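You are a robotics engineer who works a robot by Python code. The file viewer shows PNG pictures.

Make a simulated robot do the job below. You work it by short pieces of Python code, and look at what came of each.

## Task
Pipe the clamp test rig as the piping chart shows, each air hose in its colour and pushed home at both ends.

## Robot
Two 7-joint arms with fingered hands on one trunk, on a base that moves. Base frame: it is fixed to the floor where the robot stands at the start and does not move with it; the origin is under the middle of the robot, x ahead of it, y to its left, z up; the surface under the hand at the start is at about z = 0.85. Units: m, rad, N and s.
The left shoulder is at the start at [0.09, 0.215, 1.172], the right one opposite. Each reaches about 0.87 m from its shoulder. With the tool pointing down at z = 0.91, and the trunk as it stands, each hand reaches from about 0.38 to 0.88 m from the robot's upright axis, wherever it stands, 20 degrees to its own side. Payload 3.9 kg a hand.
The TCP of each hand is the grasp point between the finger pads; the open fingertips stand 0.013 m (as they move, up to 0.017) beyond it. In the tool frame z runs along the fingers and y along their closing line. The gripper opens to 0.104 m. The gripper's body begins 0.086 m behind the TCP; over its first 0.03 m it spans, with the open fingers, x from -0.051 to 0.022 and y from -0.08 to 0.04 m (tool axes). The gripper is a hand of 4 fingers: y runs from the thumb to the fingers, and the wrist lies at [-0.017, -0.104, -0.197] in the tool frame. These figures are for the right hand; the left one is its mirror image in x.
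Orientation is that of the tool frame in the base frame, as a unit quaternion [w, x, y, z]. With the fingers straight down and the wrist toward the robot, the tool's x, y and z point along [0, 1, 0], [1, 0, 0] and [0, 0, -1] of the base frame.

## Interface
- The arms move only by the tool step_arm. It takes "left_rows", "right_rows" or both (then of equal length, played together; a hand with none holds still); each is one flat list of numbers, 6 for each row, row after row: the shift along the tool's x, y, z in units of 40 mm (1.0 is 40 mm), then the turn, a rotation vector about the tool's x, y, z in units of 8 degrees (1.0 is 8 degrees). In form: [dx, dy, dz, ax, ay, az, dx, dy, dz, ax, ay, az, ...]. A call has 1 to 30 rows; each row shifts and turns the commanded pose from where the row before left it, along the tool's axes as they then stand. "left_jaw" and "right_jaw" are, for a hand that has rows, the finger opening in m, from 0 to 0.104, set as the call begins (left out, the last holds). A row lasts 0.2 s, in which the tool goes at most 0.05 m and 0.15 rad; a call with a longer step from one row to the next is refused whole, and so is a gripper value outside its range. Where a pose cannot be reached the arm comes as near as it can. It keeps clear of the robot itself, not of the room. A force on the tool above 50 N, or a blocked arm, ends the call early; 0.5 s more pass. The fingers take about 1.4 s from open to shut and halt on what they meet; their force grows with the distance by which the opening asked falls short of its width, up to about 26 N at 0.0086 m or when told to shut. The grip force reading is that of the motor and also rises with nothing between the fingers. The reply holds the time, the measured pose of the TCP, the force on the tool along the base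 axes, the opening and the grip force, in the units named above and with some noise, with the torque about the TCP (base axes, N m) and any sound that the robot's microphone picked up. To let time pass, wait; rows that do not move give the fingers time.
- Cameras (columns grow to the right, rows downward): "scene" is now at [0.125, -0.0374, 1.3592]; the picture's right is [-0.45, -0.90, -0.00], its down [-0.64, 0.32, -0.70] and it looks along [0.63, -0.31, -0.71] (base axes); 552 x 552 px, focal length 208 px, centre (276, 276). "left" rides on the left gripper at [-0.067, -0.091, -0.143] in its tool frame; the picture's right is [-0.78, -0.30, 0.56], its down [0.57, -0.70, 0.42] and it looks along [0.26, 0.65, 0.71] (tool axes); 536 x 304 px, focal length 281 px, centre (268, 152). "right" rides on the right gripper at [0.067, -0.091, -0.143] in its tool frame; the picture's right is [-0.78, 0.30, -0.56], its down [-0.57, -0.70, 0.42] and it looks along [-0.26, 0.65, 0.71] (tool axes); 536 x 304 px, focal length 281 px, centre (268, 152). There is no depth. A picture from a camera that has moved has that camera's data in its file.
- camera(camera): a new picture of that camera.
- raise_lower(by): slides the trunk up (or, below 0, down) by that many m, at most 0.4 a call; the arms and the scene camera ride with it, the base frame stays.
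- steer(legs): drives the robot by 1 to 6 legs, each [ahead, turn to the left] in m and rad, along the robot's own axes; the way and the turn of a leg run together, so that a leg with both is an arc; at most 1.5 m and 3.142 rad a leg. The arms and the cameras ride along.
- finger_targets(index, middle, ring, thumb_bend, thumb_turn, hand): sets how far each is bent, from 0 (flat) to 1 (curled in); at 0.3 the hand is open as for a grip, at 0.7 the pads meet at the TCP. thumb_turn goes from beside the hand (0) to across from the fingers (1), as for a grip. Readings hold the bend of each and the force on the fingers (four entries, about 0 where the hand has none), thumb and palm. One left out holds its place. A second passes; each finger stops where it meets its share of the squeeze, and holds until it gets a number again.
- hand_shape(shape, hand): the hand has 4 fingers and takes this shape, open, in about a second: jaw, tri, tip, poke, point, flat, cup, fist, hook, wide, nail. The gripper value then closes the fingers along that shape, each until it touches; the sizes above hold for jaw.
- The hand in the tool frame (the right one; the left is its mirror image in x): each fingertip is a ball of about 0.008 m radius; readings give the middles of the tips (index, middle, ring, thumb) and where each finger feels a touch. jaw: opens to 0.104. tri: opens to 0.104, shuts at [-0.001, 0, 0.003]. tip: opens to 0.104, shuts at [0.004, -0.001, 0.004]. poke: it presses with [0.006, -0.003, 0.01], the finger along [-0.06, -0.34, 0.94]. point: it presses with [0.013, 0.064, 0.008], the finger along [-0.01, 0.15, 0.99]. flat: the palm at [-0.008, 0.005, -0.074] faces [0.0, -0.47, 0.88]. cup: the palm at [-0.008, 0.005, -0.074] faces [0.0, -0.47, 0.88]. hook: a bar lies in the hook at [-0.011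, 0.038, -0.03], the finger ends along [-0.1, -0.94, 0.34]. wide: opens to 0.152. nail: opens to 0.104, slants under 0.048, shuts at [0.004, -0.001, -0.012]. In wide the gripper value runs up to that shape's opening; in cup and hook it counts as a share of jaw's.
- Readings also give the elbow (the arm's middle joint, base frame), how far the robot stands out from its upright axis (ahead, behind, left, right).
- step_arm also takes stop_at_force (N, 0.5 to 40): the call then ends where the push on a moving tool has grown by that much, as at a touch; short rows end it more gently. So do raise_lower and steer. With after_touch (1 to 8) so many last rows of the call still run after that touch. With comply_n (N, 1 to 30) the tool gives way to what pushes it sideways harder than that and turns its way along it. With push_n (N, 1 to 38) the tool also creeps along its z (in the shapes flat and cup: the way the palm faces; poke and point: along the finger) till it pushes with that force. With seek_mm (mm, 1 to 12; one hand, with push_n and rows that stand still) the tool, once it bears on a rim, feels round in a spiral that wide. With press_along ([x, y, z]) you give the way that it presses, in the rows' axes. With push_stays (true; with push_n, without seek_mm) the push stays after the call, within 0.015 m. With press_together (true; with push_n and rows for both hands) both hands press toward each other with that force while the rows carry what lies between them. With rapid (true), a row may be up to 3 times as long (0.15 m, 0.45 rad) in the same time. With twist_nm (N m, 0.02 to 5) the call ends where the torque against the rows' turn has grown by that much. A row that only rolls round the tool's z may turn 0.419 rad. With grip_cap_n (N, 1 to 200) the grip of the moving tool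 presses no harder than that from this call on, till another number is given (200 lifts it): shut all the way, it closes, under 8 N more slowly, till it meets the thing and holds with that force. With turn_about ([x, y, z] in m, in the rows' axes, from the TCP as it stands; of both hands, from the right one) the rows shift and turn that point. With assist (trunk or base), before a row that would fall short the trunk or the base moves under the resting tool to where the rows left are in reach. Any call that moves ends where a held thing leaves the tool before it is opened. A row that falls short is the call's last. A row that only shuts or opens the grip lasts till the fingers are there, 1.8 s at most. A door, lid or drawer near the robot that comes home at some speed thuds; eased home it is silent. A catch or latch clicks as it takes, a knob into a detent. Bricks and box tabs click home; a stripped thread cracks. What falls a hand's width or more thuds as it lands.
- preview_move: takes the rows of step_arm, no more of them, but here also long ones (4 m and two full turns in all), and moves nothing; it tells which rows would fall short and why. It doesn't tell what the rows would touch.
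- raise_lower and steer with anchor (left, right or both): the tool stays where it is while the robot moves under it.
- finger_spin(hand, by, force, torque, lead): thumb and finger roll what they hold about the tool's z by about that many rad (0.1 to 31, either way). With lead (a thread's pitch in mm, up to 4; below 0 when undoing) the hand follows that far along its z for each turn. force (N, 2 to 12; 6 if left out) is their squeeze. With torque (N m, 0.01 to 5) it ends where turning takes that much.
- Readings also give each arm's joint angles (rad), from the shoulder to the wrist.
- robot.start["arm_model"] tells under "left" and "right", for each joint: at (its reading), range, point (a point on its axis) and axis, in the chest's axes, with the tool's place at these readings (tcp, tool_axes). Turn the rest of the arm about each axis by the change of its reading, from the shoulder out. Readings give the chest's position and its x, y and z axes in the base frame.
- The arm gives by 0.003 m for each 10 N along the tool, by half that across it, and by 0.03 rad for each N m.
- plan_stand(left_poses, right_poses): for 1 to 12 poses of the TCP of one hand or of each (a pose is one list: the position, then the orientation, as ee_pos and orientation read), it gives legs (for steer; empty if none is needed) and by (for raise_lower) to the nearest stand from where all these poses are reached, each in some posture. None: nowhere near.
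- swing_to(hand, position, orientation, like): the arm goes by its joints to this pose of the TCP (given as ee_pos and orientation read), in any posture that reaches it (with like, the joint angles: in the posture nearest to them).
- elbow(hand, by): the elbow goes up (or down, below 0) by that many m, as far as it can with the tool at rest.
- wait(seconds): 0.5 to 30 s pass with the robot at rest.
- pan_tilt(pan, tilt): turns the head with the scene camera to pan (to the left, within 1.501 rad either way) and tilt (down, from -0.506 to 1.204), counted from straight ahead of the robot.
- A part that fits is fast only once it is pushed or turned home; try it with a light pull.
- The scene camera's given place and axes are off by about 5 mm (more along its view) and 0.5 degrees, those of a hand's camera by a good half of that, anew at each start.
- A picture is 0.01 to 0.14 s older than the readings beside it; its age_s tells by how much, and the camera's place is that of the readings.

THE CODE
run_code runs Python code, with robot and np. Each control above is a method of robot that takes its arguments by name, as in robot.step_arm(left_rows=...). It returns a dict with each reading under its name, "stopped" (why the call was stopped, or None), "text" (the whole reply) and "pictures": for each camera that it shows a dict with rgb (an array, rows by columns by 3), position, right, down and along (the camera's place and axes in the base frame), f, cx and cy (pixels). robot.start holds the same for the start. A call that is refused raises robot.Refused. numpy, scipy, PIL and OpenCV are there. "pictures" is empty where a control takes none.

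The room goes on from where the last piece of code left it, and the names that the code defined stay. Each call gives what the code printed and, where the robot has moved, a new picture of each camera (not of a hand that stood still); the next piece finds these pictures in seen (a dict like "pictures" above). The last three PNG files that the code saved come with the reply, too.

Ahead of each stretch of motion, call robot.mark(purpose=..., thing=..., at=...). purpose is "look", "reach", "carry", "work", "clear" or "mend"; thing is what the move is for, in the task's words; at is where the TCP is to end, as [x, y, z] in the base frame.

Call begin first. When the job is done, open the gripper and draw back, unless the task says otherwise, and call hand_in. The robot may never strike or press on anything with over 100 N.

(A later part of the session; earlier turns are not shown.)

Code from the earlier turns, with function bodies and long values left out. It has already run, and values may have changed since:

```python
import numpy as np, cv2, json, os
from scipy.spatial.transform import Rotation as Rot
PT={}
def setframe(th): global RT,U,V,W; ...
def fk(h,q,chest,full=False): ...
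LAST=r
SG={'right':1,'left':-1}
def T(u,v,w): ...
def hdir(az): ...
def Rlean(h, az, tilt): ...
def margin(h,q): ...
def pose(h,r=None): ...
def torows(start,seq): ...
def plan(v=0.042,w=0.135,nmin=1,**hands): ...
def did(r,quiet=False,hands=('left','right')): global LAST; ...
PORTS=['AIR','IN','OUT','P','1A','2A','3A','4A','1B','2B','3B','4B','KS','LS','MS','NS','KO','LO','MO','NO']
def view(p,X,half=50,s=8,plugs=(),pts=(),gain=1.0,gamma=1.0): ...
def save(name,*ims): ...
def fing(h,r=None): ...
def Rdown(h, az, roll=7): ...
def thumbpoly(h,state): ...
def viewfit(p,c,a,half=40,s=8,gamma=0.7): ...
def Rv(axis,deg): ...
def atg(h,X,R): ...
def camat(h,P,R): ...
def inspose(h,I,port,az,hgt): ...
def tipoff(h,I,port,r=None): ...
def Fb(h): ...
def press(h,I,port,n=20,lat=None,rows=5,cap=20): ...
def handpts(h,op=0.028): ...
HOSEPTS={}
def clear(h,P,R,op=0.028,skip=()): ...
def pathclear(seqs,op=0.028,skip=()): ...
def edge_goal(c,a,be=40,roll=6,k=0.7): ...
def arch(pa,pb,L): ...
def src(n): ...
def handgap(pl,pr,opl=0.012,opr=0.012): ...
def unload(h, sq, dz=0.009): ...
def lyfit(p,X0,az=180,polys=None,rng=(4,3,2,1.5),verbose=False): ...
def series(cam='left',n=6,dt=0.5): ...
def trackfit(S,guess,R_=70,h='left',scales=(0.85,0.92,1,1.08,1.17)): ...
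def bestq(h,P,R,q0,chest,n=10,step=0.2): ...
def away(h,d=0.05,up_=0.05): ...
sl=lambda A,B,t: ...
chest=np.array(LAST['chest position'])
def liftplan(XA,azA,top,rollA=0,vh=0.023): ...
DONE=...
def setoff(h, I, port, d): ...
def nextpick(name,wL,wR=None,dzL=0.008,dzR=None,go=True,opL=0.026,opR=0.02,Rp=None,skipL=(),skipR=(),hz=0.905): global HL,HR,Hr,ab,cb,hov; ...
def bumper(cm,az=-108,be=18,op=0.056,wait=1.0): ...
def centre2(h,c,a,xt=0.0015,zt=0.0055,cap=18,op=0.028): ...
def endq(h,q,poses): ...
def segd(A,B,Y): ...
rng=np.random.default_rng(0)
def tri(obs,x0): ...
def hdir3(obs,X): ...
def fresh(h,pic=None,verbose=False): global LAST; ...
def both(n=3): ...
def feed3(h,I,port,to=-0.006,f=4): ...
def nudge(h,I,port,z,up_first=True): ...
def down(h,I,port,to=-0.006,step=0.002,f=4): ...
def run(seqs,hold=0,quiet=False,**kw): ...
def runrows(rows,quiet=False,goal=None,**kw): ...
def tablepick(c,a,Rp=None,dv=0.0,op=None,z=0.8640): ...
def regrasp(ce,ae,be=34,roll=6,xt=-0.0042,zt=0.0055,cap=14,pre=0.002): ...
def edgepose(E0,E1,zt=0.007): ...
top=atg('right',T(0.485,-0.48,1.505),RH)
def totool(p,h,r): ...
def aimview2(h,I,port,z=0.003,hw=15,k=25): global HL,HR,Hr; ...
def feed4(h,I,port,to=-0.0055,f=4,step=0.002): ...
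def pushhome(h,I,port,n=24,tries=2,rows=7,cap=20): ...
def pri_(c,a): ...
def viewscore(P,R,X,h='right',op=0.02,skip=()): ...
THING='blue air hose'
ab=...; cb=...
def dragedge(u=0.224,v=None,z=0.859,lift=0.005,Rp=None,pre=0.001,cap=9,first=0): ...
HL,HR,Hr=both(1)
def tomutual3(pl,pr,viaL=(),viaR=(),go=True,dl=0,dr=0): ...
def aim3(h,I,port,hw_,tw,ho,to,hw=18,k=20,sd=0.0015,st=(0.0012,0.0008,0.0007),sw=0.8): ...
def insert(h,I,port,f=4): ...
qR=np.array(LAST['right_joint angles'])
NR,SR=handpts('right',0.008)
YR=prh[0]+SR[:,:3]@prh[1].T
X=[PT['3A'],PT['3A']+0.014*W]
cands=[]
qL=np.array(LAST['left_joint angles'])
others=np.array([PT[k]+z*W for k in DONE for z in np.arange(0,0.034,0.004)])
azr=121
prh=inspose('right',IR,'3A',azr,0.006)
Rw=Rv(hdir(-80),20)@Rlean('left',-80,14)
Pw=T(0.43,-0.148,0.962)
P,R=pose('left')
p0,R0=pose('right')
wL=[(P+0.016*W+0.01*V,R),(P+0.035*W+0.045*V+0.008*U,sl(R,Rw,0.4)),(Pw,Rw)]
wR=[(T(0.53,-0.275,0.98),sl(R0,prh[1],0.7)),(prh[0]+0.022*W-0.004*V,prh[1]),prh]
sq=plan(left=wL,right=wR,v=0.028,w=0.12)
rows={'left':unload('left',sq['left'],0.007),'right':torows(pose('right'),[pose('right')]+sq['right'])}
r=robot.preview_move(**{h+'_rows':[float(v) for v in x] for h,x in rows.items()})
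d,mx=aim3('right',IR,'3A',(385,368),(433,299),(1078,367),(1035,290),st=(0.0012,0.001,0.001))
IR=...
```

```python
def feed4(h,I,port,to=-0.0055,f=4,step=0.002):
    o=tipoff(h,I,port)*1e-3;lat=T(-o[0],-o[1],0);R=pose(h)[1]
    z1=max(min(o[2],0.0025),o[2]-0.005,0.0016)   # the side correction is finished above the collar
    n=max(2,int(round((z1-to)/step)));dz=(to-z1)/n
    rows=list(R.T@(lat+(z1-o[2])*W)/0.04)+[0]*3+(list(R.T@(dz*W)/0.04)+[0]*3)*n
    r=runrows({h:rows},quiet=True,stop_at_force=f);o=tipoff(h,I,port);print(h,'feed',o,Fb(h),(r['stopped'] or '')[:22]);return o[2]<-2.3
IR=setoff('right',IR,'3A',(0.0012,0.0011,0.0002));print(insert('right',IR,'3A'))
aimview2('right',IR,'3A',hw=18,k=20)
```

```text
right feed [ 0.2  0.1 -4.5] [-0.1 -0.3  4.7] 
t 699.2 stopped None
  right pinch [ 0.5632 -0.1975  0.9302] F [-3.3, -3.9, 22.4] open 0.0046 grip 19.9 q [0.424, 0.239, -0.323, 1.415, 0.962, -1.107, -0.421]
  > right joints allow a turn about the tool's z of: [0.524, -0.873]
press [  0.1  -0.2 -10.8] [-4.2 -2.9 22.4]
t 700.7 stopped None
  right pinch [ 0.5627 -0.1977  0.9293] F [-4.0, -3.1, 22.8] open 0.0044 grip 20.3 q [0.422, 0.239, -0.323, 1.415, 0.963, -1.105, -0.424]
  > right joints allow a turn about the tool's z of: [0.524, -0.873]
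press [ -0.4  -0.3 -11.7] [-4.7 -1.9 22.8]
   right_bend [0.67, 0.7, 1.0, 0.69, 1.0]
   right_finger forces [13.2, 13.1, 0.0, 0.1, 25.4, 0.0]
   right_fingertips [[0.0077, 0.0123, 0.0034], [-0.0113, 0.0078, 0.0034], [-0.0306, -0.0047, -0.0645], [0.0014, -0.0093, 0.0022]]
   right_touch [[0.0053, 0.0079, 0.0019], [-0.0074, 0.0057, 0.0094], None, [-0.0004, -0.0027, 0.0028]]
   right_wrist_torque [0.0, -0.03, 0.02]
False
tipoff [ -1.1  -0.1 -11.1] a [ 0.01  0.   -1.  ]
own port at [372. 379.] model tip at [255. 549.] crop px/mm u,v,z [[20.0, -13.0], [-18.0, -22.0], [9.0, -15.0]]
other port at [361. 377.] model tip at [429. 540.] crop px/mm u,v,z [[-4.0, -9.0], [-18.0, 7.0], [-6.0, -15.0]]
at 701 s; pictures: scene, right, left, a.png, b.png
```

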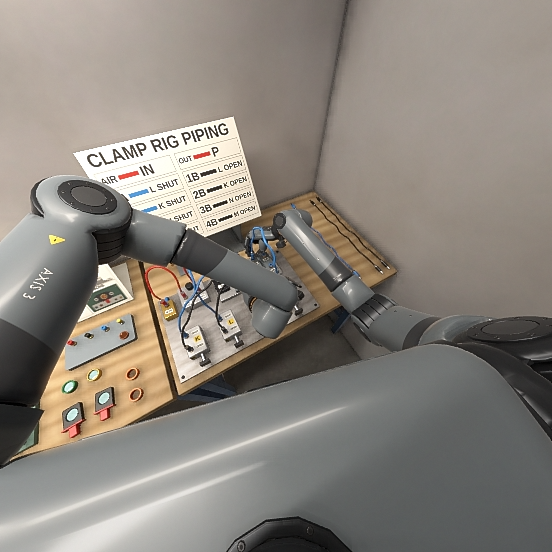

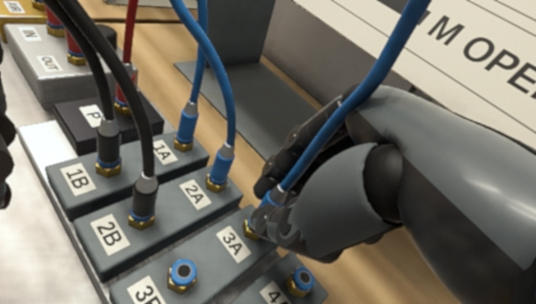

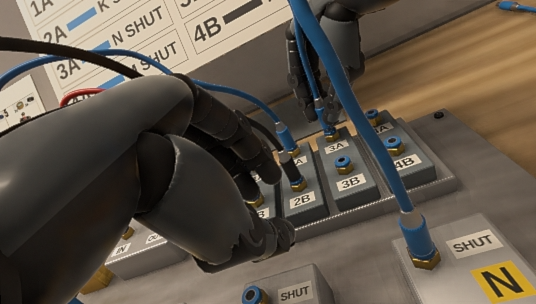

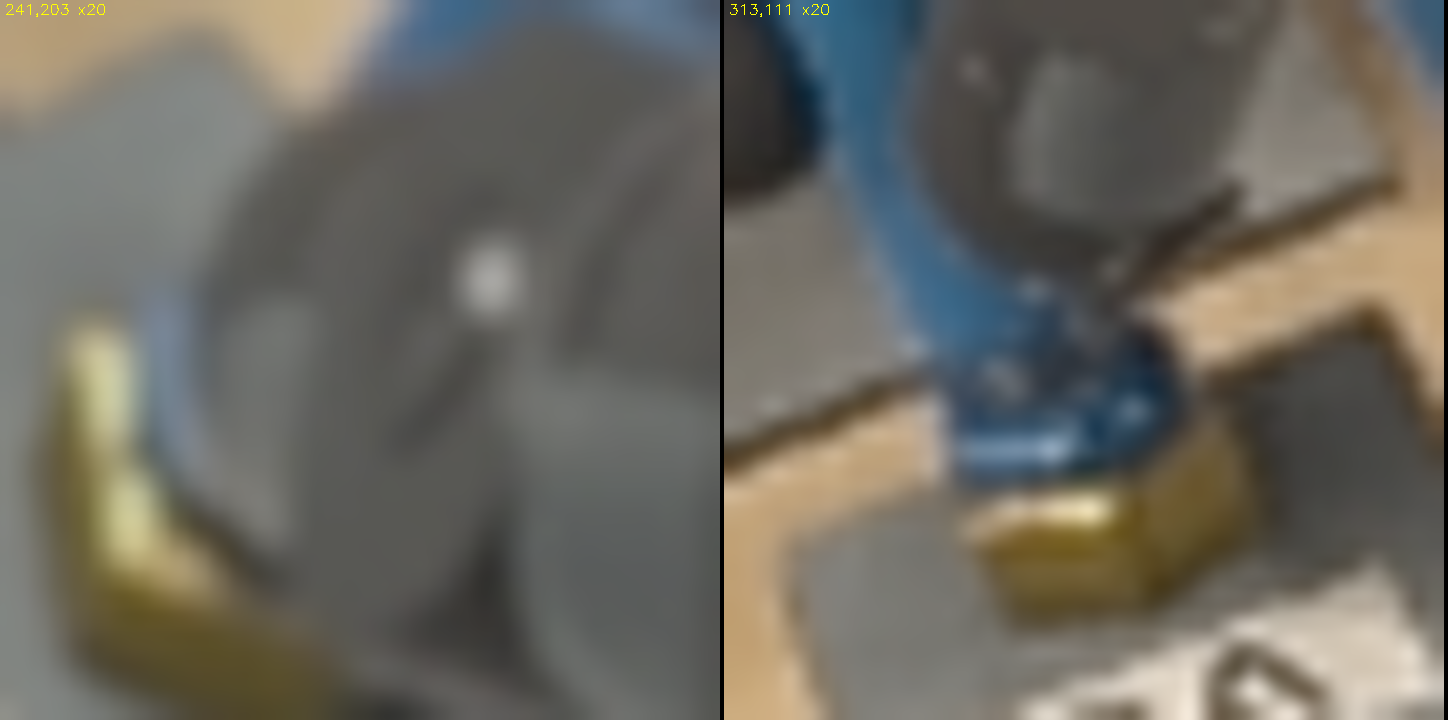

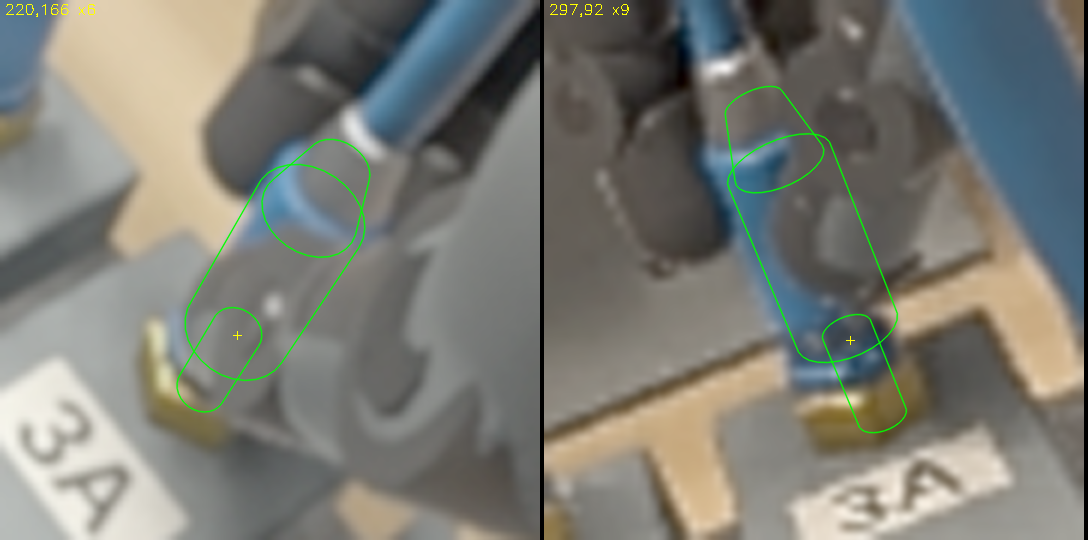

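```python
ok=press('right',IR,'3A',27,lat=T(-0.0023,-0.0009,0),rows=7,cap=22);fresh('right');fing('right')
if ok: DONE.add('3A')
aimview2('right',IR,'3A',hw=18,k=20)
```

```text
t 702.3 stopped None
  right pinch [ 0.5623 -0.2005  0.9271] F [-3.2, -3.0, 27.2] open 0.0061 grip 22.3 q [0.415, 0.243, -0.321, 1.419, 0.969, -1.096, -0.435]
  > right joints allow a turn about the tool's z of: [0.524, -0.873]
press [ -0.5  -3.1 -13.8] [-3.9 -2.1 27.2]
   right_bend [0.66, 0.69, 1.0, 0.69, 1.0]
   right_finger forces [15.5, 17.5, 0.0, 0.0, 27.9, 0.0]
   right_fingertips [[0.0084, 0.0124, 0.0038], [-0.011, 0.009, 0.0039], [-0.0306, -0.0047, -0.0645], [0.0018, -0.0071, 0.0009]]
   right_touch [[0.0055, 0.0104, 0.0028], [-0.007, 0.0072, 0.0099], None, [0.0009, -0.0023, 0.0012]]
   right_wrist_torque [0.07, -0.16, -0.02]
tipoff [  0.2  -0.4 -12.3] a [ 0.02  0.   -1.  ]
own port at [372. 371.] model tip at [275. 549.] crop px/mm u,v,z [[20.0, -13.0], [-19.0, -22.0], [10.0, -15.0]]
other port at [362. 378.] model tip at [437. 542.] crop px/mm u,v,z [[-4.0, -9.0], [-18.0, 7.0], [-6.0, -15.0]]
at 702 s; pictures: scene, a.png, b.png
```

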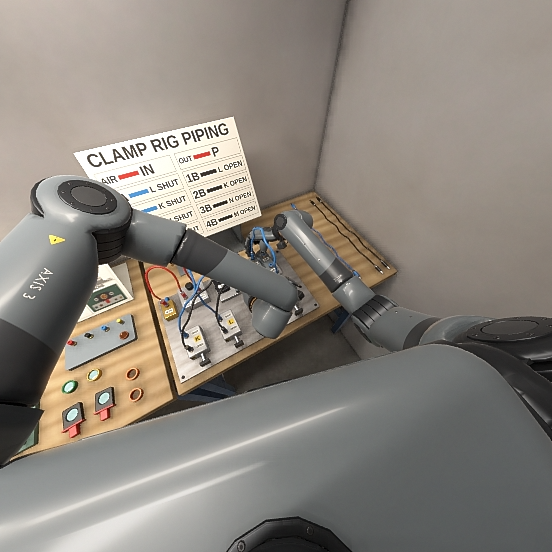

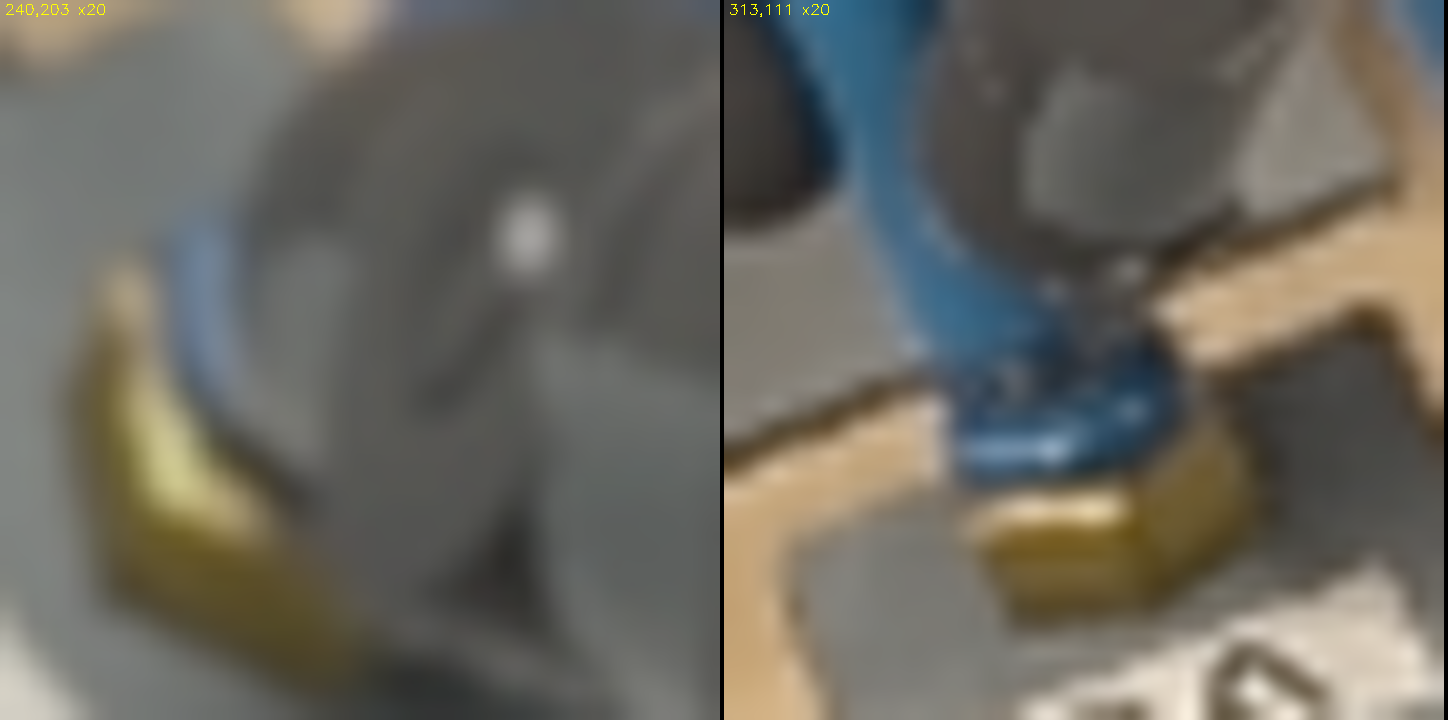

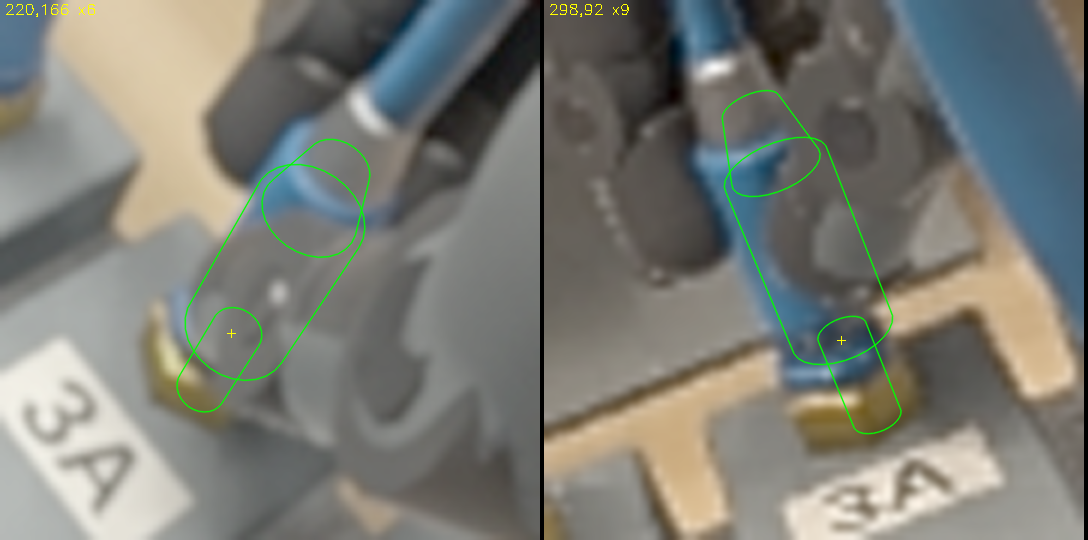

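```python
hexo=np.array([240+372/20,203+345/20])  # hole behind the thumb, from the hexagon's shift against the last picture
ho=np.array([313+(1050-724)/20,111+367/20])
Qh,r1=tri([(HR,hexo),(HL,ho)],PT['3A']);Xn,r2=tri([(HR,np.array([220+385/6,166+103/6])),(HL,np.array([298+168/9,92+60/9]))],PT['3A']+0.035*W)
print(((Qh-PT['3A'])@RT*1e3).round(1),r1,'neck-hole',((Xn-Qh)@RT*1e3).round(1),r2)
save('a.png',view(HL,PT['3A']+0.018*W,26,18,pts=[Qh,Qh+0.0325*W],gamma=0.7))
```

```text
[0.3 0.8 0.9] [-0.1 -0.5  0.8  0.1] neck-hole [ 5.9  0.5 37.1] [-0. -0.  0.  0.]
at 702 s; pictures: a.png
```

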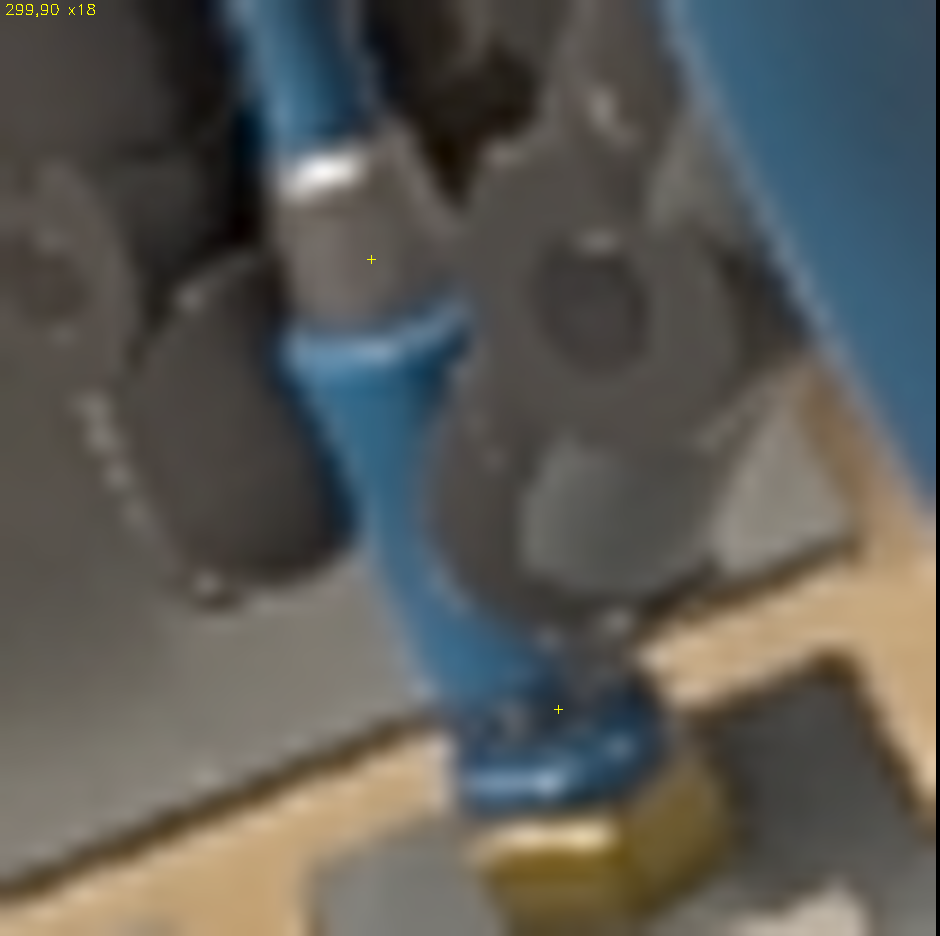

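```python
def upright(h,Q,lean,n=8,k=0.9,extra=0.0006):
    # lean: neck minus hole (base axes); turns the hand about the hole so that the plug stands upright
    P,R=pose(h);ax=np.cross(lean,W);ang=np.arctan2(np.linalg.norm(ax),lean@W)*k;ax/=np.linalg.norm(ax)
    e=lean-W*(lean@W);e/=np.linalg.norm(e);seq=[]
    for t in(1/3,2/3,1):
        Rm=Rot.from_rotvec(ax*ang*t).as_matrix();seq.append((Q+Rm@(P-Q)-e*extra*t,Rm@R))
    print('turn',np.rad2deg(ang).round(1),clear(h,*seq[-1],0.008,skip=tuple(PORTS)))
    r=did(robot.step_arm(**{h+'_rows':[float(x) for x in torows((P,R),seq)]},push_n=n,press_along=[float(x) for x in seq[1][1].T@-W]),hands=(h,));fresh(h);print(Fb(h));return 'snap' in r['text']
ok=upright('right',Qh,Xn-Qh)
if not ok: ok=press('right',IR,'3A',26,rows=7,cap=22);fresh('right')
fing('right')
if ok: DONE.add('3A')
HL,HR,Hr=both(4);save('a.png',view(HL,PT['3A']+0.018*W,26,14,pts=[Qh,Qh+0.0325*W],gamma=0.7),view(HR,PT['3A']+0.018*W,45,8,pts=[Qh,Qh+0.0325*W],gamma=0.7))
```

```text
turn 8.1 [(-4, '3A-NS', 'index'), (16, 'manifold', 'thumb'), (25, '2A-KS', 'index')]
t 703.3 stopped None
  right pinch [ 0.5596 -0.1988  0.9281] F [1.3, -0.6, 9.1] open 0.006 grip 21.8 q [0.325, 0.246, -0.307, 1.511, 0.974, -1.012, -0.52]
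  > right joints allow a turn about the tool's z of: [0.349, -1.222]
[ 1.1 -0.9  9.1]
t 704.9 stopped None
  right pinch [ 0.5607 -0.1979  0.9219] F [-1.2, -2.2, 25.8] open 0.0062 grip 21.8 q [0.325, 0.241, -0.305, 1.485, 0.995, -0.984, -0.557]
  > right joints allow a turn about the tool's z of: [0.349, -1.222]
  > heard: snap
press [  2.3  -0.1 -18.2] [-1.7 -1.8 25.8]
   right_bend [0.65, 0.68, 1.0, 0.68, 1.0]
   right_finger forces [15.9, 16.3, 0.0, 0.0, 26.2, 0.0]
   right_fingertips [[0.0083, 0.014, 0.0042], [-0.0107, 0.0104, 0.0039], [-0.0306, -0.0047, -0.0645], [0.0023, -0.0045, 0.0007]]
   right_touch [[0.0046, 0.0106, 0.0022], [-0.0058, 0.0066, 0.0098], None, [0.0006, 0.0, 0.0016]]
   right_wrist_torque [0.1, -0.09, 0.01]
at 705 s; pictures: scene, right, a.png
```

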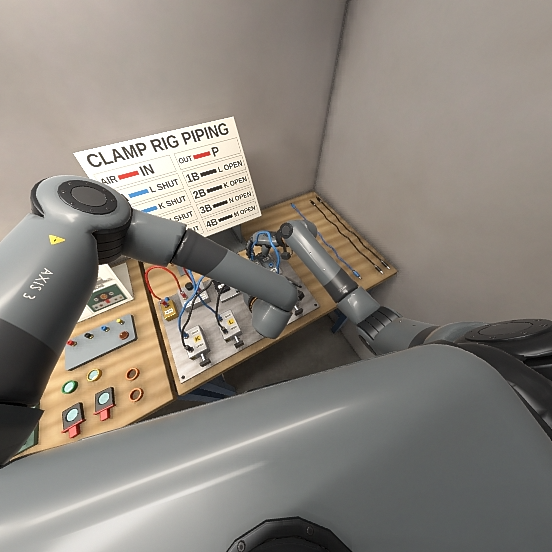

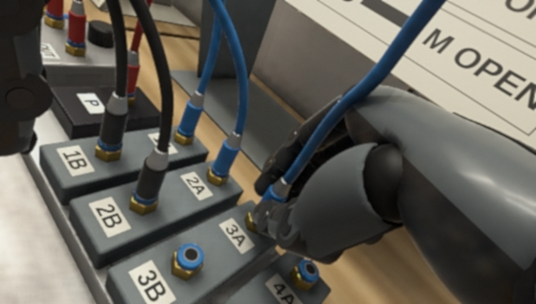

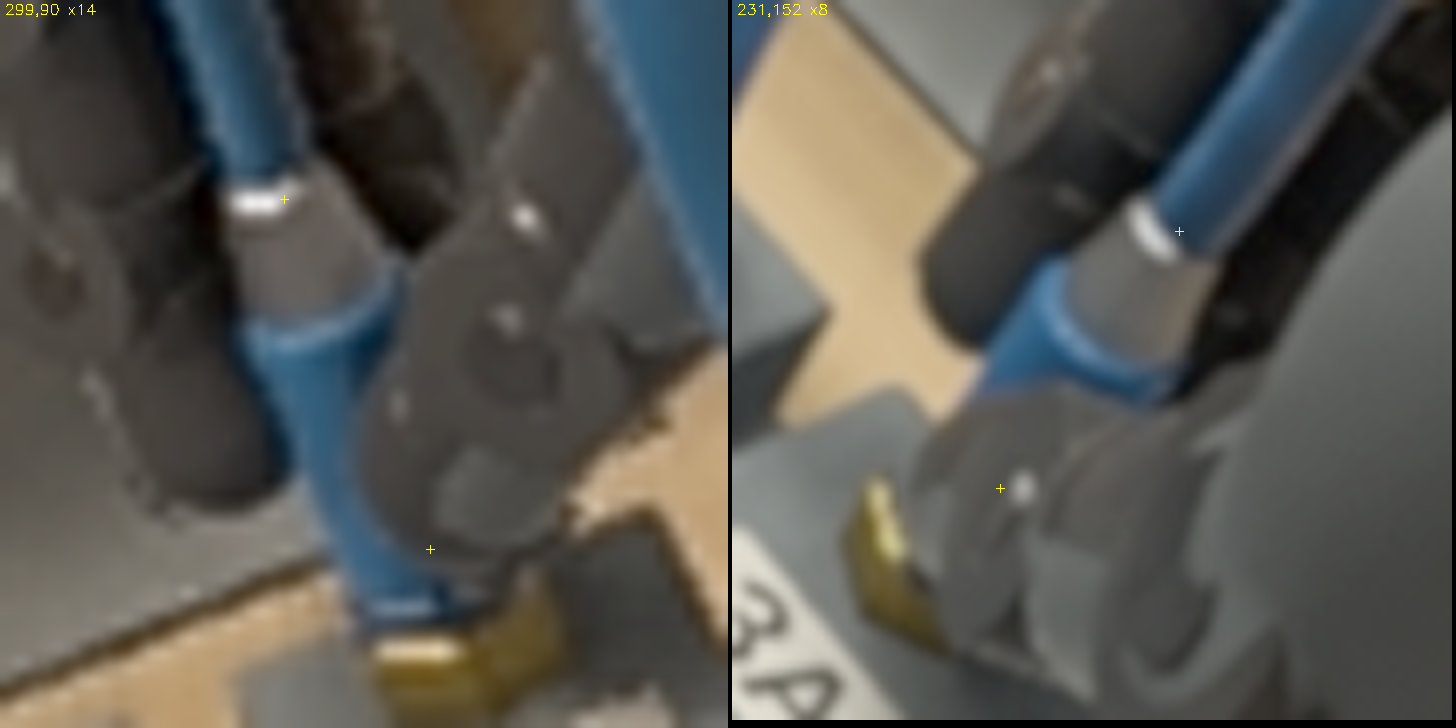

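```python
THING='black air hose'
PT['k3n']=T(0.3141,-0.6285,0.8557)
wait_=atg('left',T(0.445,-0.27,1.165),Rlean('left',-105,24))
P,R=pose('left')
wL=[(T(0.42,-0.145,1.06),sl(R,wait_[1],0.3)),(T(0.43,-0.15,1.18),sl(R,wait_[1],0.7)),(T(0.44,-0.22,1.2),wait_[1]),wait_]
p0,R0=pose('right');Rp=Rdown('right',-90,0)
wR=away('right',0.06,0.045)+[(T(0.47,-0.40,1.0),sl(R0,Rp,0.45)),(T(0.36,-0.56,0.98),sl(R0,Rp,0.9))]
nextpick('k3n',wL,wR,dzL=None,dzR=0.009,go=False,skipR=('3A','3A-NS'),opL=0.026,opR=0.021,hz=0.90)
k=PT['k3n']@RT;gq=edge_goal(T(0.226,k[1],0.8435),T(-0.97,0,-0.243),be=34,roll=6)
RA=Rlean('right',25,-22)
seq=wR+[(T(k[0],k[1],0.95),Rp),(T(k[0],k[1],0.863),Rp),(T(0.224,k[1],0.859),Rp),gq,(gq[0]+0.06*W,gq[1]),(T(0.28,-0.62,1.02),sl(gq[1],RA,0.4)),atg('right',T(0.40,-0.625,1.17),RA),atg('right',T(0.40,-0.625,1.31),RA),top]
r=robot.preview_move(right_rows=torows(pose('right'),seq));print(r['text'].split('\n')[0][:250])
for x in seq[4:]: print(clear('right',*x,0.03)[:2])
```

```text
clearance left [((18, '1B-LO', 'palm'), 5), ((20, '1B-LO', 'palm'), 4), ((22, '1B-LO', 'palm'), 6)]
 clearance right [((20, 'manifold', 'thumb'), 0), ((24, '4A', 'thumb'), 1), ((26, 'chart', 'middle'), 2)]
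gap (78, 'palm', 'camera')
23 every row is in reach
every row is in reach
[(31, 'wallR', 'middle'), (87, 'bench', 'thumb')]
[(0, 'bench', 'thumb'), (31, 'wallR', 'middle')]
[(31, 'wallR', 'index'), (33, 'bench', 'index')]
[(7, 'bench', 'index'), (27, 'wallR', 'middle')]
[(27, 'wallR', 'middle'), (51, 'bench', 'index')]
[(40, 'wallR', 'middle'), (152, 'bench', 'index')]
[(39, 'wallR', 'middle'), (292, '3A-NS', 'camera')]
[(39, 'wallR', 'middle'), (370, 'wallB', 'camera')]
[(205, 'wallR', 'ring'), (346, 'wallB', 'index')]
at 705 s; pictures: scene
```

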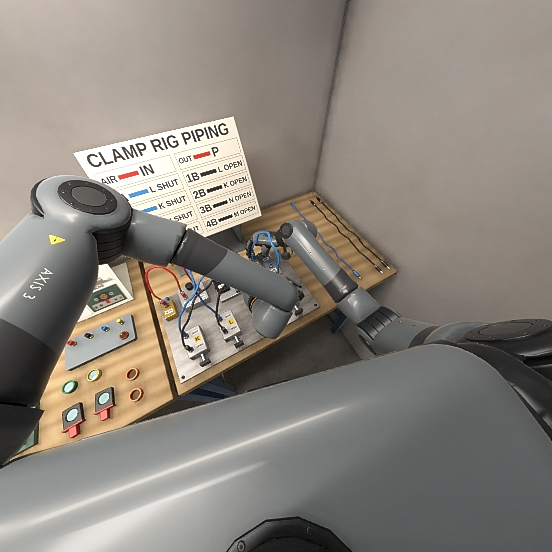

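```python
wL=[(T(0.405,-0.155,1.06),sl(R,wait_[1],0.25)),(T(0.415,-0.165,1.18),sl(R,wait_[1],0.6)),(T(0.435,-0.225,1.2),wait_[1]),wait_]
nextpick('k3n',wL,wR,dzL=None,dzR=0.009,go=True,skipR=('3A','3A-NS'),opL=0.026,opR=0.021,hz=0.90)
```

```text
clearance left [((33, '1B-LO', 'palm'), 4), ((33, '1B-LO', 'palm'), 5), ((33, '2B-KO', 'middle'), 1)]
 clearance right [((20, 'manifold', 'thumb'), 0), ((24, '4A', 'thumb'), 1), ((26, 'chart', 'middle'), 2)]
gap (77, 'palm', 'camera')
23 every row is in reach
t 710.0 stopped None
  left pinch [ 0.4482 -0.2764  1.1662] F [-0.5, 0.4, -0.3] open 0.0253 grip 0.0 q [1.822, 0.672, -1.587, 1.773, -2.009, 0.925, -1.258]
  right pinch [ 0.3179 -0.6298  0.8963] F [0.9, 0.4, -1.0] open 0.0202 grip 0.1 q [0.023, 0.267, 0.199, 1.55, -0.339, -1.361, 1.15]
  > left joints allow a turn about the tool's z of: [0.698, -6.283]
  > right joints allow a turn about the tool's z of: [1.92, -3.142]
  err right [-0.3 -0.7  0.4] mm 1.56 deg
  err left [ 2.5 -0.4 -0.4] mm 0.22 deg
[ 0.3139 -0.6271  0.8557] [-1.     0.017 -0.001]
at 710 s; pictures: scene, right, left, a.png
```

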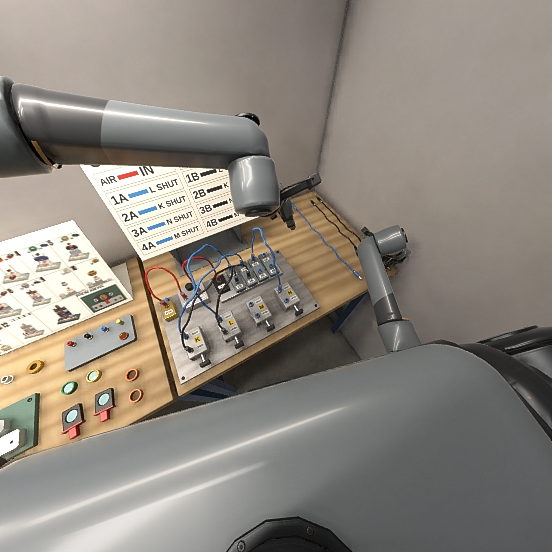

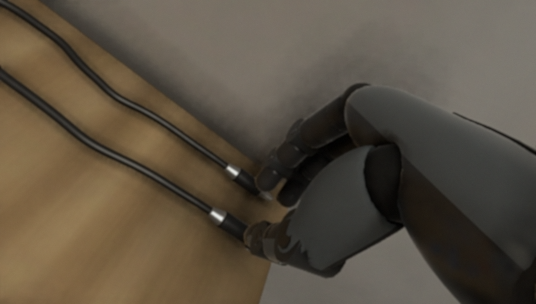

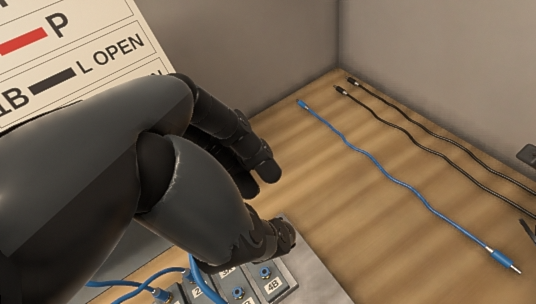

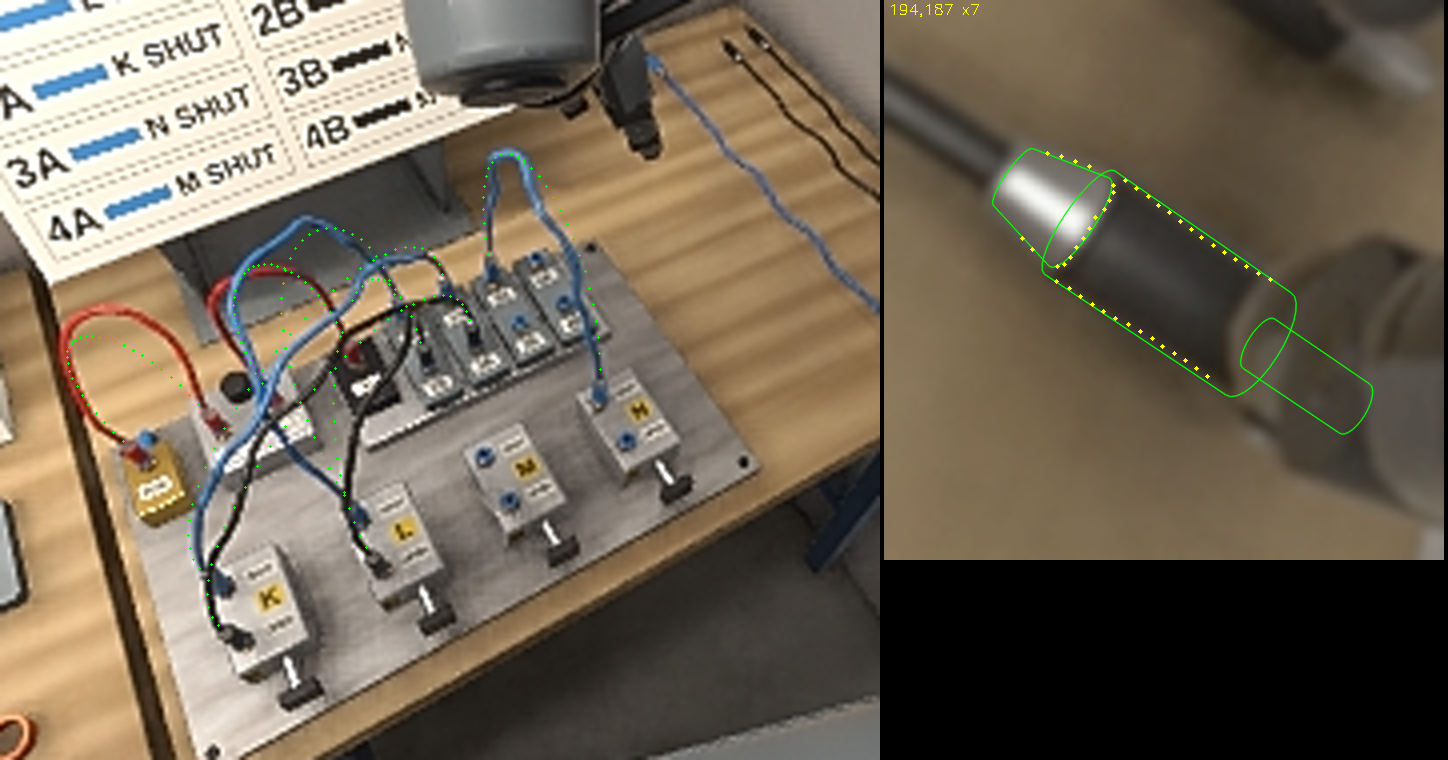

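```python
WALLPIC=HR
def tablepick(c,a,Rp=None,dv=0.0,op=None,z=0.8622,gt=(-0.0015,-0.0005,0.004)):
    ab=a@RT;az=np.rad2deg(np.arctan2(-ab[1],-ab[0]))
    Rp=Rdown('right',-90+0.7*az,0) if Rp is None else Rp
    g=c-Rp@np.array(gt)+dv*V;g[2]=z
    robot.mark(purpose="reach",thing=THING,at=[float(x) for x in g])
    kw={} if op is None else {'right_jaw':op}
    run(plan(right=[(g+0.018*W,Rp),(g,Rp)],v=0.018),quiet=True,**kw)
    p,R=pose('right');print('at',((p-g)@RT*1e3).round(1),Fb('right'))
    if abs(Fb('right')[2])>10 or p[2]>z+0.004: print('LANDED ON SOMETHING');return False
    did(robot.step_arm(right_rows=[0.]*6*3,right_jaw=0.0,push_n=3,grip_cap_n=9,press_along=[float(x) for x in R.T@-W]),hands=('right',));fing('right');fresh('right')
    t=LAST['right_touch'];return t is not None and all(t[i] is not None for i in(0,1,3)) and 0.0025<LAST['right_opening']<0.014
ok=tablepick(cb,ab,dv=0.0);z=pose('right')[0][2];print(ok,z)
if ok and z<0.8646:
    E0,E1,ok=dragedge(v=-0.62,z=0.8595,lift=0.005,pre=0.001);ce,ae=edgepose(E0,E1,z-0.8557);save('b.png',viewfit(E1,ce,ae,40,7))
```

```text
at [-0.  -1.8  1.6] [-0.4  0.3  2.5]
t 713.0 stopped None
  right pinch [ 0.3198 -0.6294  0.8595] F [0.0, 0.4, 1.8] open 0.0054 grip 9.2 q [0.021, 0.248, 0.194, 1.447, -0.363, -1.25, 1.227]
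  > right joints allow a turn about the tool's z of: [1.745, -2.793]
   right_bend [0.67, 0.68, 0.99, 0.67, 1.0]
   right_finger forces [4.5, 4.8, 0.1, 0.1, 10.4, 0.0]
   right_fingertips [[0.0081, 0.0107, 0.0037], [-0.0114, 0.0096, 0.0047], [-0.0296, -0.0072, -0.0599], [0.0003, -0.0136, 0.0025]]
   right_touch [[0.0082, 0.005, 0.0046], [-0.011, 0.0043, 0.0052], None, [0.001, -0.0071, 0.0057]]
   right_wrist_torque [0.04, 0.04, -0.02]
True 0.8631566181843309
t 714.7 stopped None
  right pinch [ 0.2284 -0.6186  0.8575] F [0.3, -0.1, -0.7] open 0.0054 grip 9.1 q [-0.236, 0.199, 0.253, 1.691, -0.326, -1.211, 1.14]
  > right joints allow a turn about the tool's z of: [2.443, -4.363]
  err right [0.1 0.7 1.8] mm 0.41 deg
   right_bend [0.67, 0.68, 1.0, 0.67, 1.0]
   right_finger forces [4.5, 4.7, 0.1, 0.1, 9.1, 0.0]
   right_fingertips [[0.0081, 0.0107, 0.0037], [-0.0114, 0.0096, 0.0047], [-0.0297, -0.0053, -0.0643], [0.0003, -0.0136, 0.0025]]
   right_touch [[0.0078, 0.0049, 0.0046], [-0.0113, 0.0054, 0.0049], None, [0.0011, -0.0073, 0.0041]]
   right_wrist_torque [0.04, -0.01, -0.03]
held (array([-0.0015, -0.0014,  0.0072]), array([-0.9986, -0.0359,  0.0376]))
fit n 44 rms 0.53 sd mm [0.8 1.  1.7] deg [2.  0.5] off [[0.0, -0.0, -0.1]]
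free [ 0.2237 -0.6194  0.8429] [-0.961  0.025 -0.276] droop 16.0 moved [  1.1  -1.3 -11. ]
at 717 s; pictures: scene, right, b.png
```

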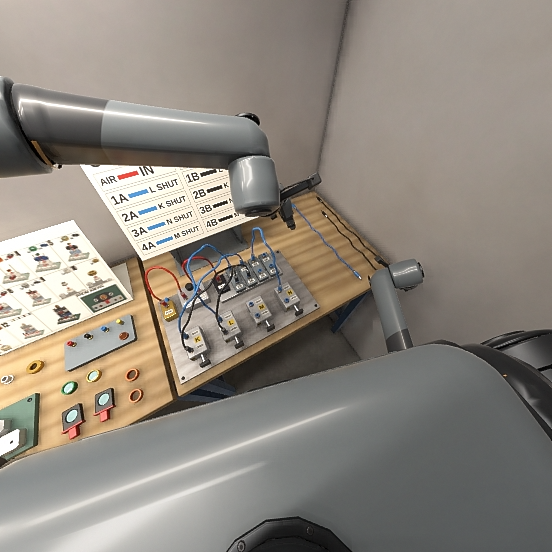

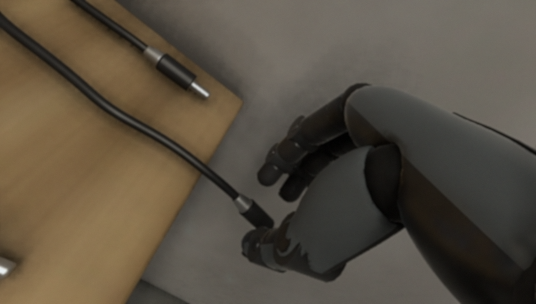

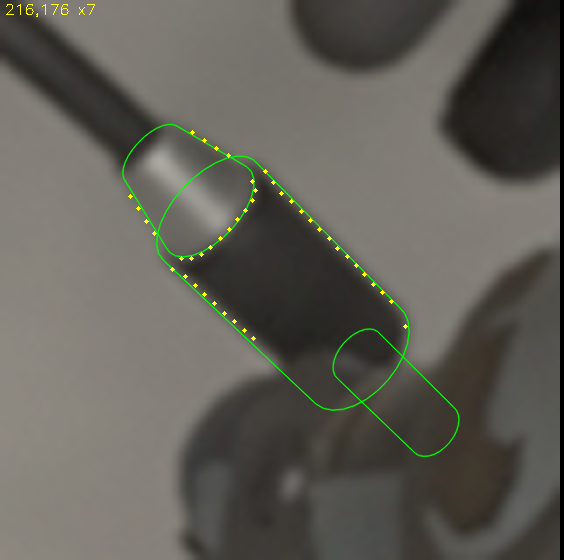

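```python
WALLPIC2=E1
c4,a4=lyfit(E1,PT['k4n'],polys=[thumbpoly('right','open')],rng=(6,4,3,2,1.5));print('k4',(c4@RT).round(4),(a4@RT).round(3));PT['k4n']=c4
def onplane(p,uv,z):
    d=p['right']*(uv[0]-p['cx'])/p['f']+p['down']*(uv[1]-p['cy'])/p['f']+p['along'];return p['position']+d*(z-p['position'][2])/d[2]
print('corner',(onplane(E1,(242,101),0.8495)@RT).round(4),(onplane(E1,(128,0),0.8495)@RT).round(4))
print(regrasp(ce,ae,xt=-0.0010,zt=0.005,cap=18,pre=0.0005))
s=liftplan((0.40,-0.622),25,top);print(len(s));pathclear({'right':s[2:]},0.012);print(min(handgap(pose('left'),b,0.03) for b in s))
r=robot.preview_move(right_rows=torows(pose('right'),s)[:180]);print(r['text'].split('\n')[0])
```

```text
k4 [ 0.3207 -0.6696  0.8556] [-0.999 -0.035 -0.018]
corner [ 0.2731 -0.6937  0.8495] [ 0.3777 -0.7034  0.8495]
 clearance right [((11, 'bench', 'index'), 7), ((13, 'bench', 'index'), 6), ((17, 'bench', 'index'), 5)]
fit n 88 rms 0.6 sd mm [0.6 0.5 0.6] deg [1.  0.5] off [[0.0, -0.8, -0.1], [-0.4, 0.8, -0.1]]
in tool [-0.0015  0.0013  0.0064] [-0.578 -0.029  0.815] x at pads [0.0002 0.0014 0.004 ] [-0.9  1.2 -0.6]
corr [0.2 0.9 1.4]
t 720.3 stopped None
  right pinch [ 0.2268 -0.6185  0.8382] F [0.3, -0.2, 0.2] open 0.0076 grip 18.3 q [0.133, 0.346, 0.045, 1.155, -0.431, -1.63, 0.941]
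  > right joints allow a turn about the tool's z of: [0.873, -2.094]
   right_bend [0.68, 0.68, 0.98, 0.67, 1.0]
   right_finger forces [6.6, 7.5, 0.0, 0.0, 15.0, 0.0]
   right_fingertips [[0.0085, 0.0109, 0.0036], [-0.0112, 0.0093, 0.0048], [-0.0297, -0.0071, -0.0582], [-0.0009, -0.0106, 0.0018]]
   right_touch [[0.0048, 0.0069, 0.0011], [-0.0072, 0.0066, 0.0078], None, [0.0003, -0.0039, 0.0024]]
   right_wrist_torque [-0.01, 0.0, -0.01]
True
29
 clearance right [((42, 'wallR', 'palm'), 0), ((43, 'wallR', 'middle'), 1), ((44, 'wallR', 'middle'), 2)]
(178, 'camera', 'camera')
every row is in reach
at 720 s; pictures: scene, right, a.png
```

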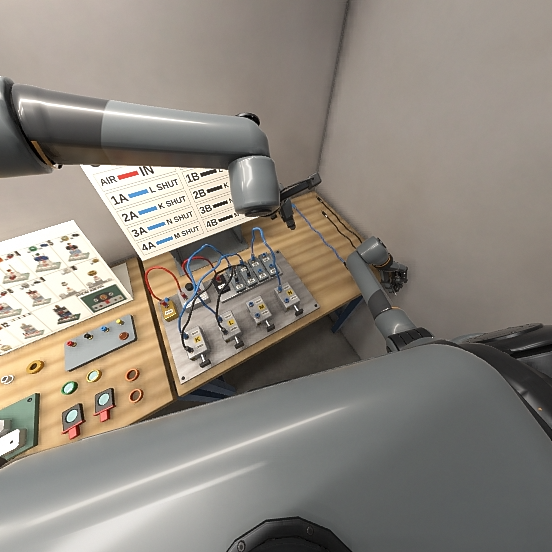

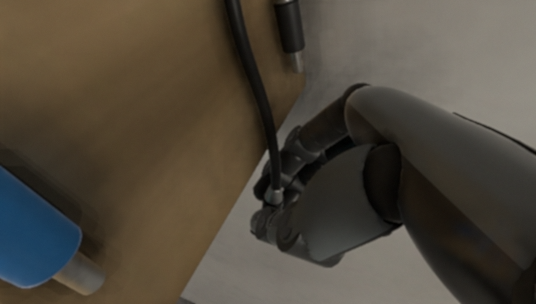

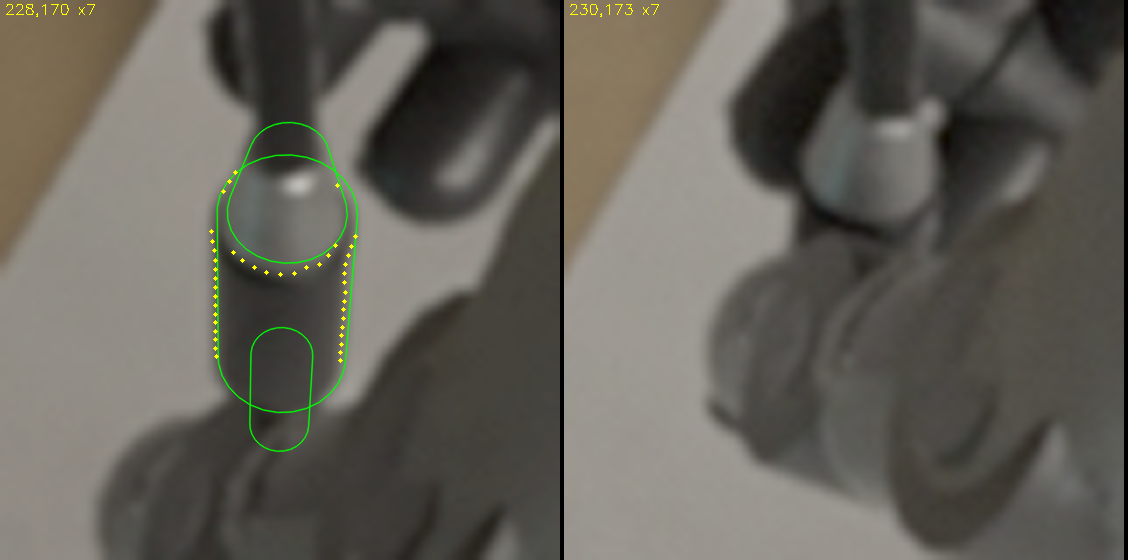

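```python
robot.mark(purpose="carry",thing=THING,at=[float(x) for x in top[0]])
r=run({'right':s},right_jaw=0.0,grip_cap_n=15);fing('right')
if not r['stopped']:
    S=series(n=4);tr=trackfit(S,T(0.465,-0.348,1.14))
    save('a.png',*[viewfit(p,c,a,50,3) for p,(t,c,a,sc) in zip(S,tr)]);fing('right')
```

```text
t 726.5 stopped None
  right pinch [ 0.4881 -0.4756  1.503 ] F [-0.3, 0.8, 0.2] open 0.0064 grip 14.3 q [1.292, 0.202, 0.37, 1.799, -0.166, -1.951, -0.555]
  > right joints allow a turn about the tool's z of: [0.349, -0.175]
  err right [ 2.6  0.9 -0.9] mm 0.51 deg
   right_bend [0.69, 0.69, 1.0, 0.67, 1.0]
   right_finger forces [6.9, 7.5, 0.0, 0.0, 13.0, 0.0]
   right_fingertips [[0.0079, 0.0107, 0.0036], [-0.0115, 0.0108, 0.0036], [-0.03, -0.0041, -0.0641], [0.0001, -0.0108, 0.0016]]
   right_touch [[0.0054, 0.0075, 0.0013], [-0.0086, 0.006, 0.0075], None, [0.0, -0.0049, 0.0034]]
   right_wrist_torque [-0.03, 0.0, -0.01]
726.96 [ 0.4773 -0.3388  1.1338] [ 0.02  0.03 -1.  ] 1.18
727.55 [ 0.4864 -0.3567  1.1271] [ 0.02 -0.03 -1.  ] 1.11
728.07 [ 0.4606 -0.3386  1.1349] [-0.02  0.06 -1.  ] 1.2
728.55 [ 0.4883 -0.3536  1.1306] [ 0.04 -0.04 -1.  ] 1.11
   right_bend [0.69, 0.69, 1.0, 0.67, 1.0]
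   right_finger forces [6.8, 8.4, 0.0, 0.1, 12.8, 0.0]
   right_fingertips [[0.0076, 0.01, 0.0031], [-0.0103, 0.0094, 0.004], [-0.03, -0.0041, -0.0641], [0.0001, -0.0108, 0.0016]]
   right_touch [[0.0047, 0.0058, 0.0013], [-0.0071, 0.0061, 0.0068], None, [-0.0012, -0.0052, 0.0034]]
   right_wrist_torque [-0.05, -0.01, 0.0]
at 729 s; pictures: scene, right, a.png
```

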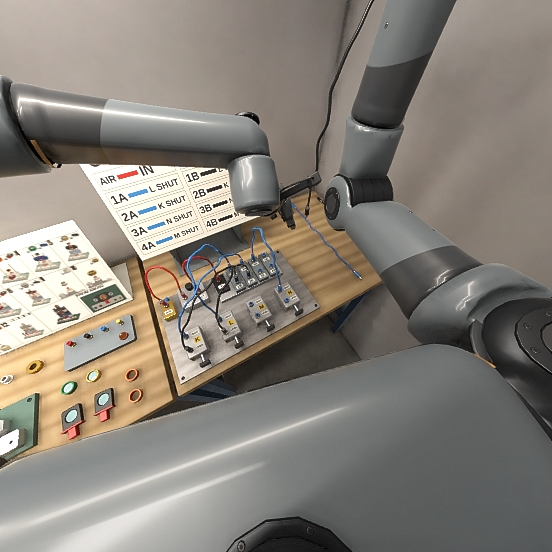

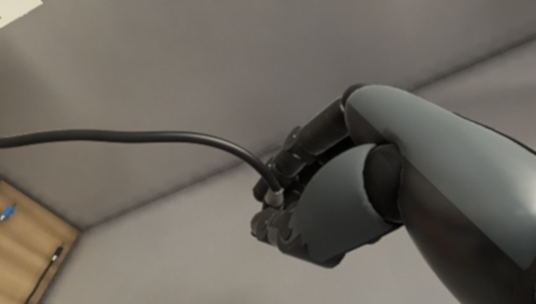

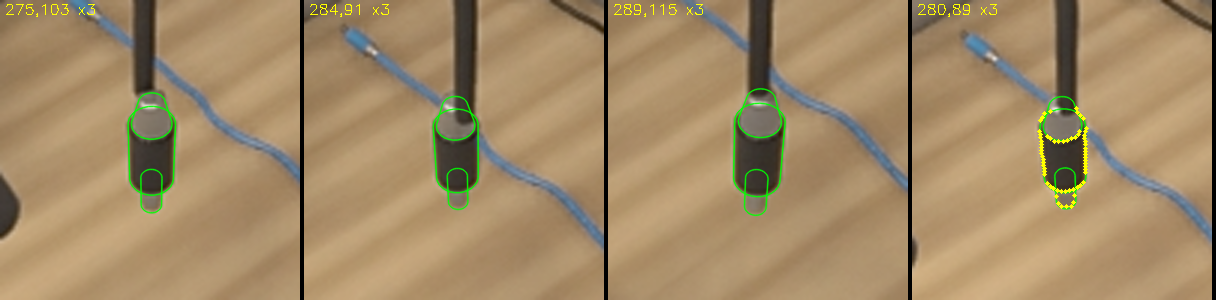

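```python
cm=T(0.4775,-0.347,1.132)
def armgap(h_,P,R,other):
    p,Rt,pts,axs=fk(other,np.array(LAST[other+'_joint angles']),chest,True);el=np.array(LAST[other+'_elbow']);Po,Ro=pose(other);wr=Po+Ro@np.array([-0.017*SG[other],-0.104,-0.197])
    N,X_=handpts(h_,0.05);Y=P+X_[:,:3]@R.T
    return min((segd(pts[1],el,Y)-X_[:,3]).min(),(segd(el,wr,Y)-X_[:,3]).min())-0.06,(el@RT).round(3)
Rg=Rlean('left',-108,16);g_,el=armgap('left',cm-Rg@np.array([0.001,-0.0005,0.005]),Rg,'right');print(g_,el)
if g_>0.02:
    res=bumper(cm,be=16);fing('right')
    if res is not None:
        print(centre2('left',*res,xt=0.0015,cap=15))
```

```text
-0.002163740137972499 [ 0.306 -0.308  1.306]
at 729 s; pictures: none, as the robot has not moved
```

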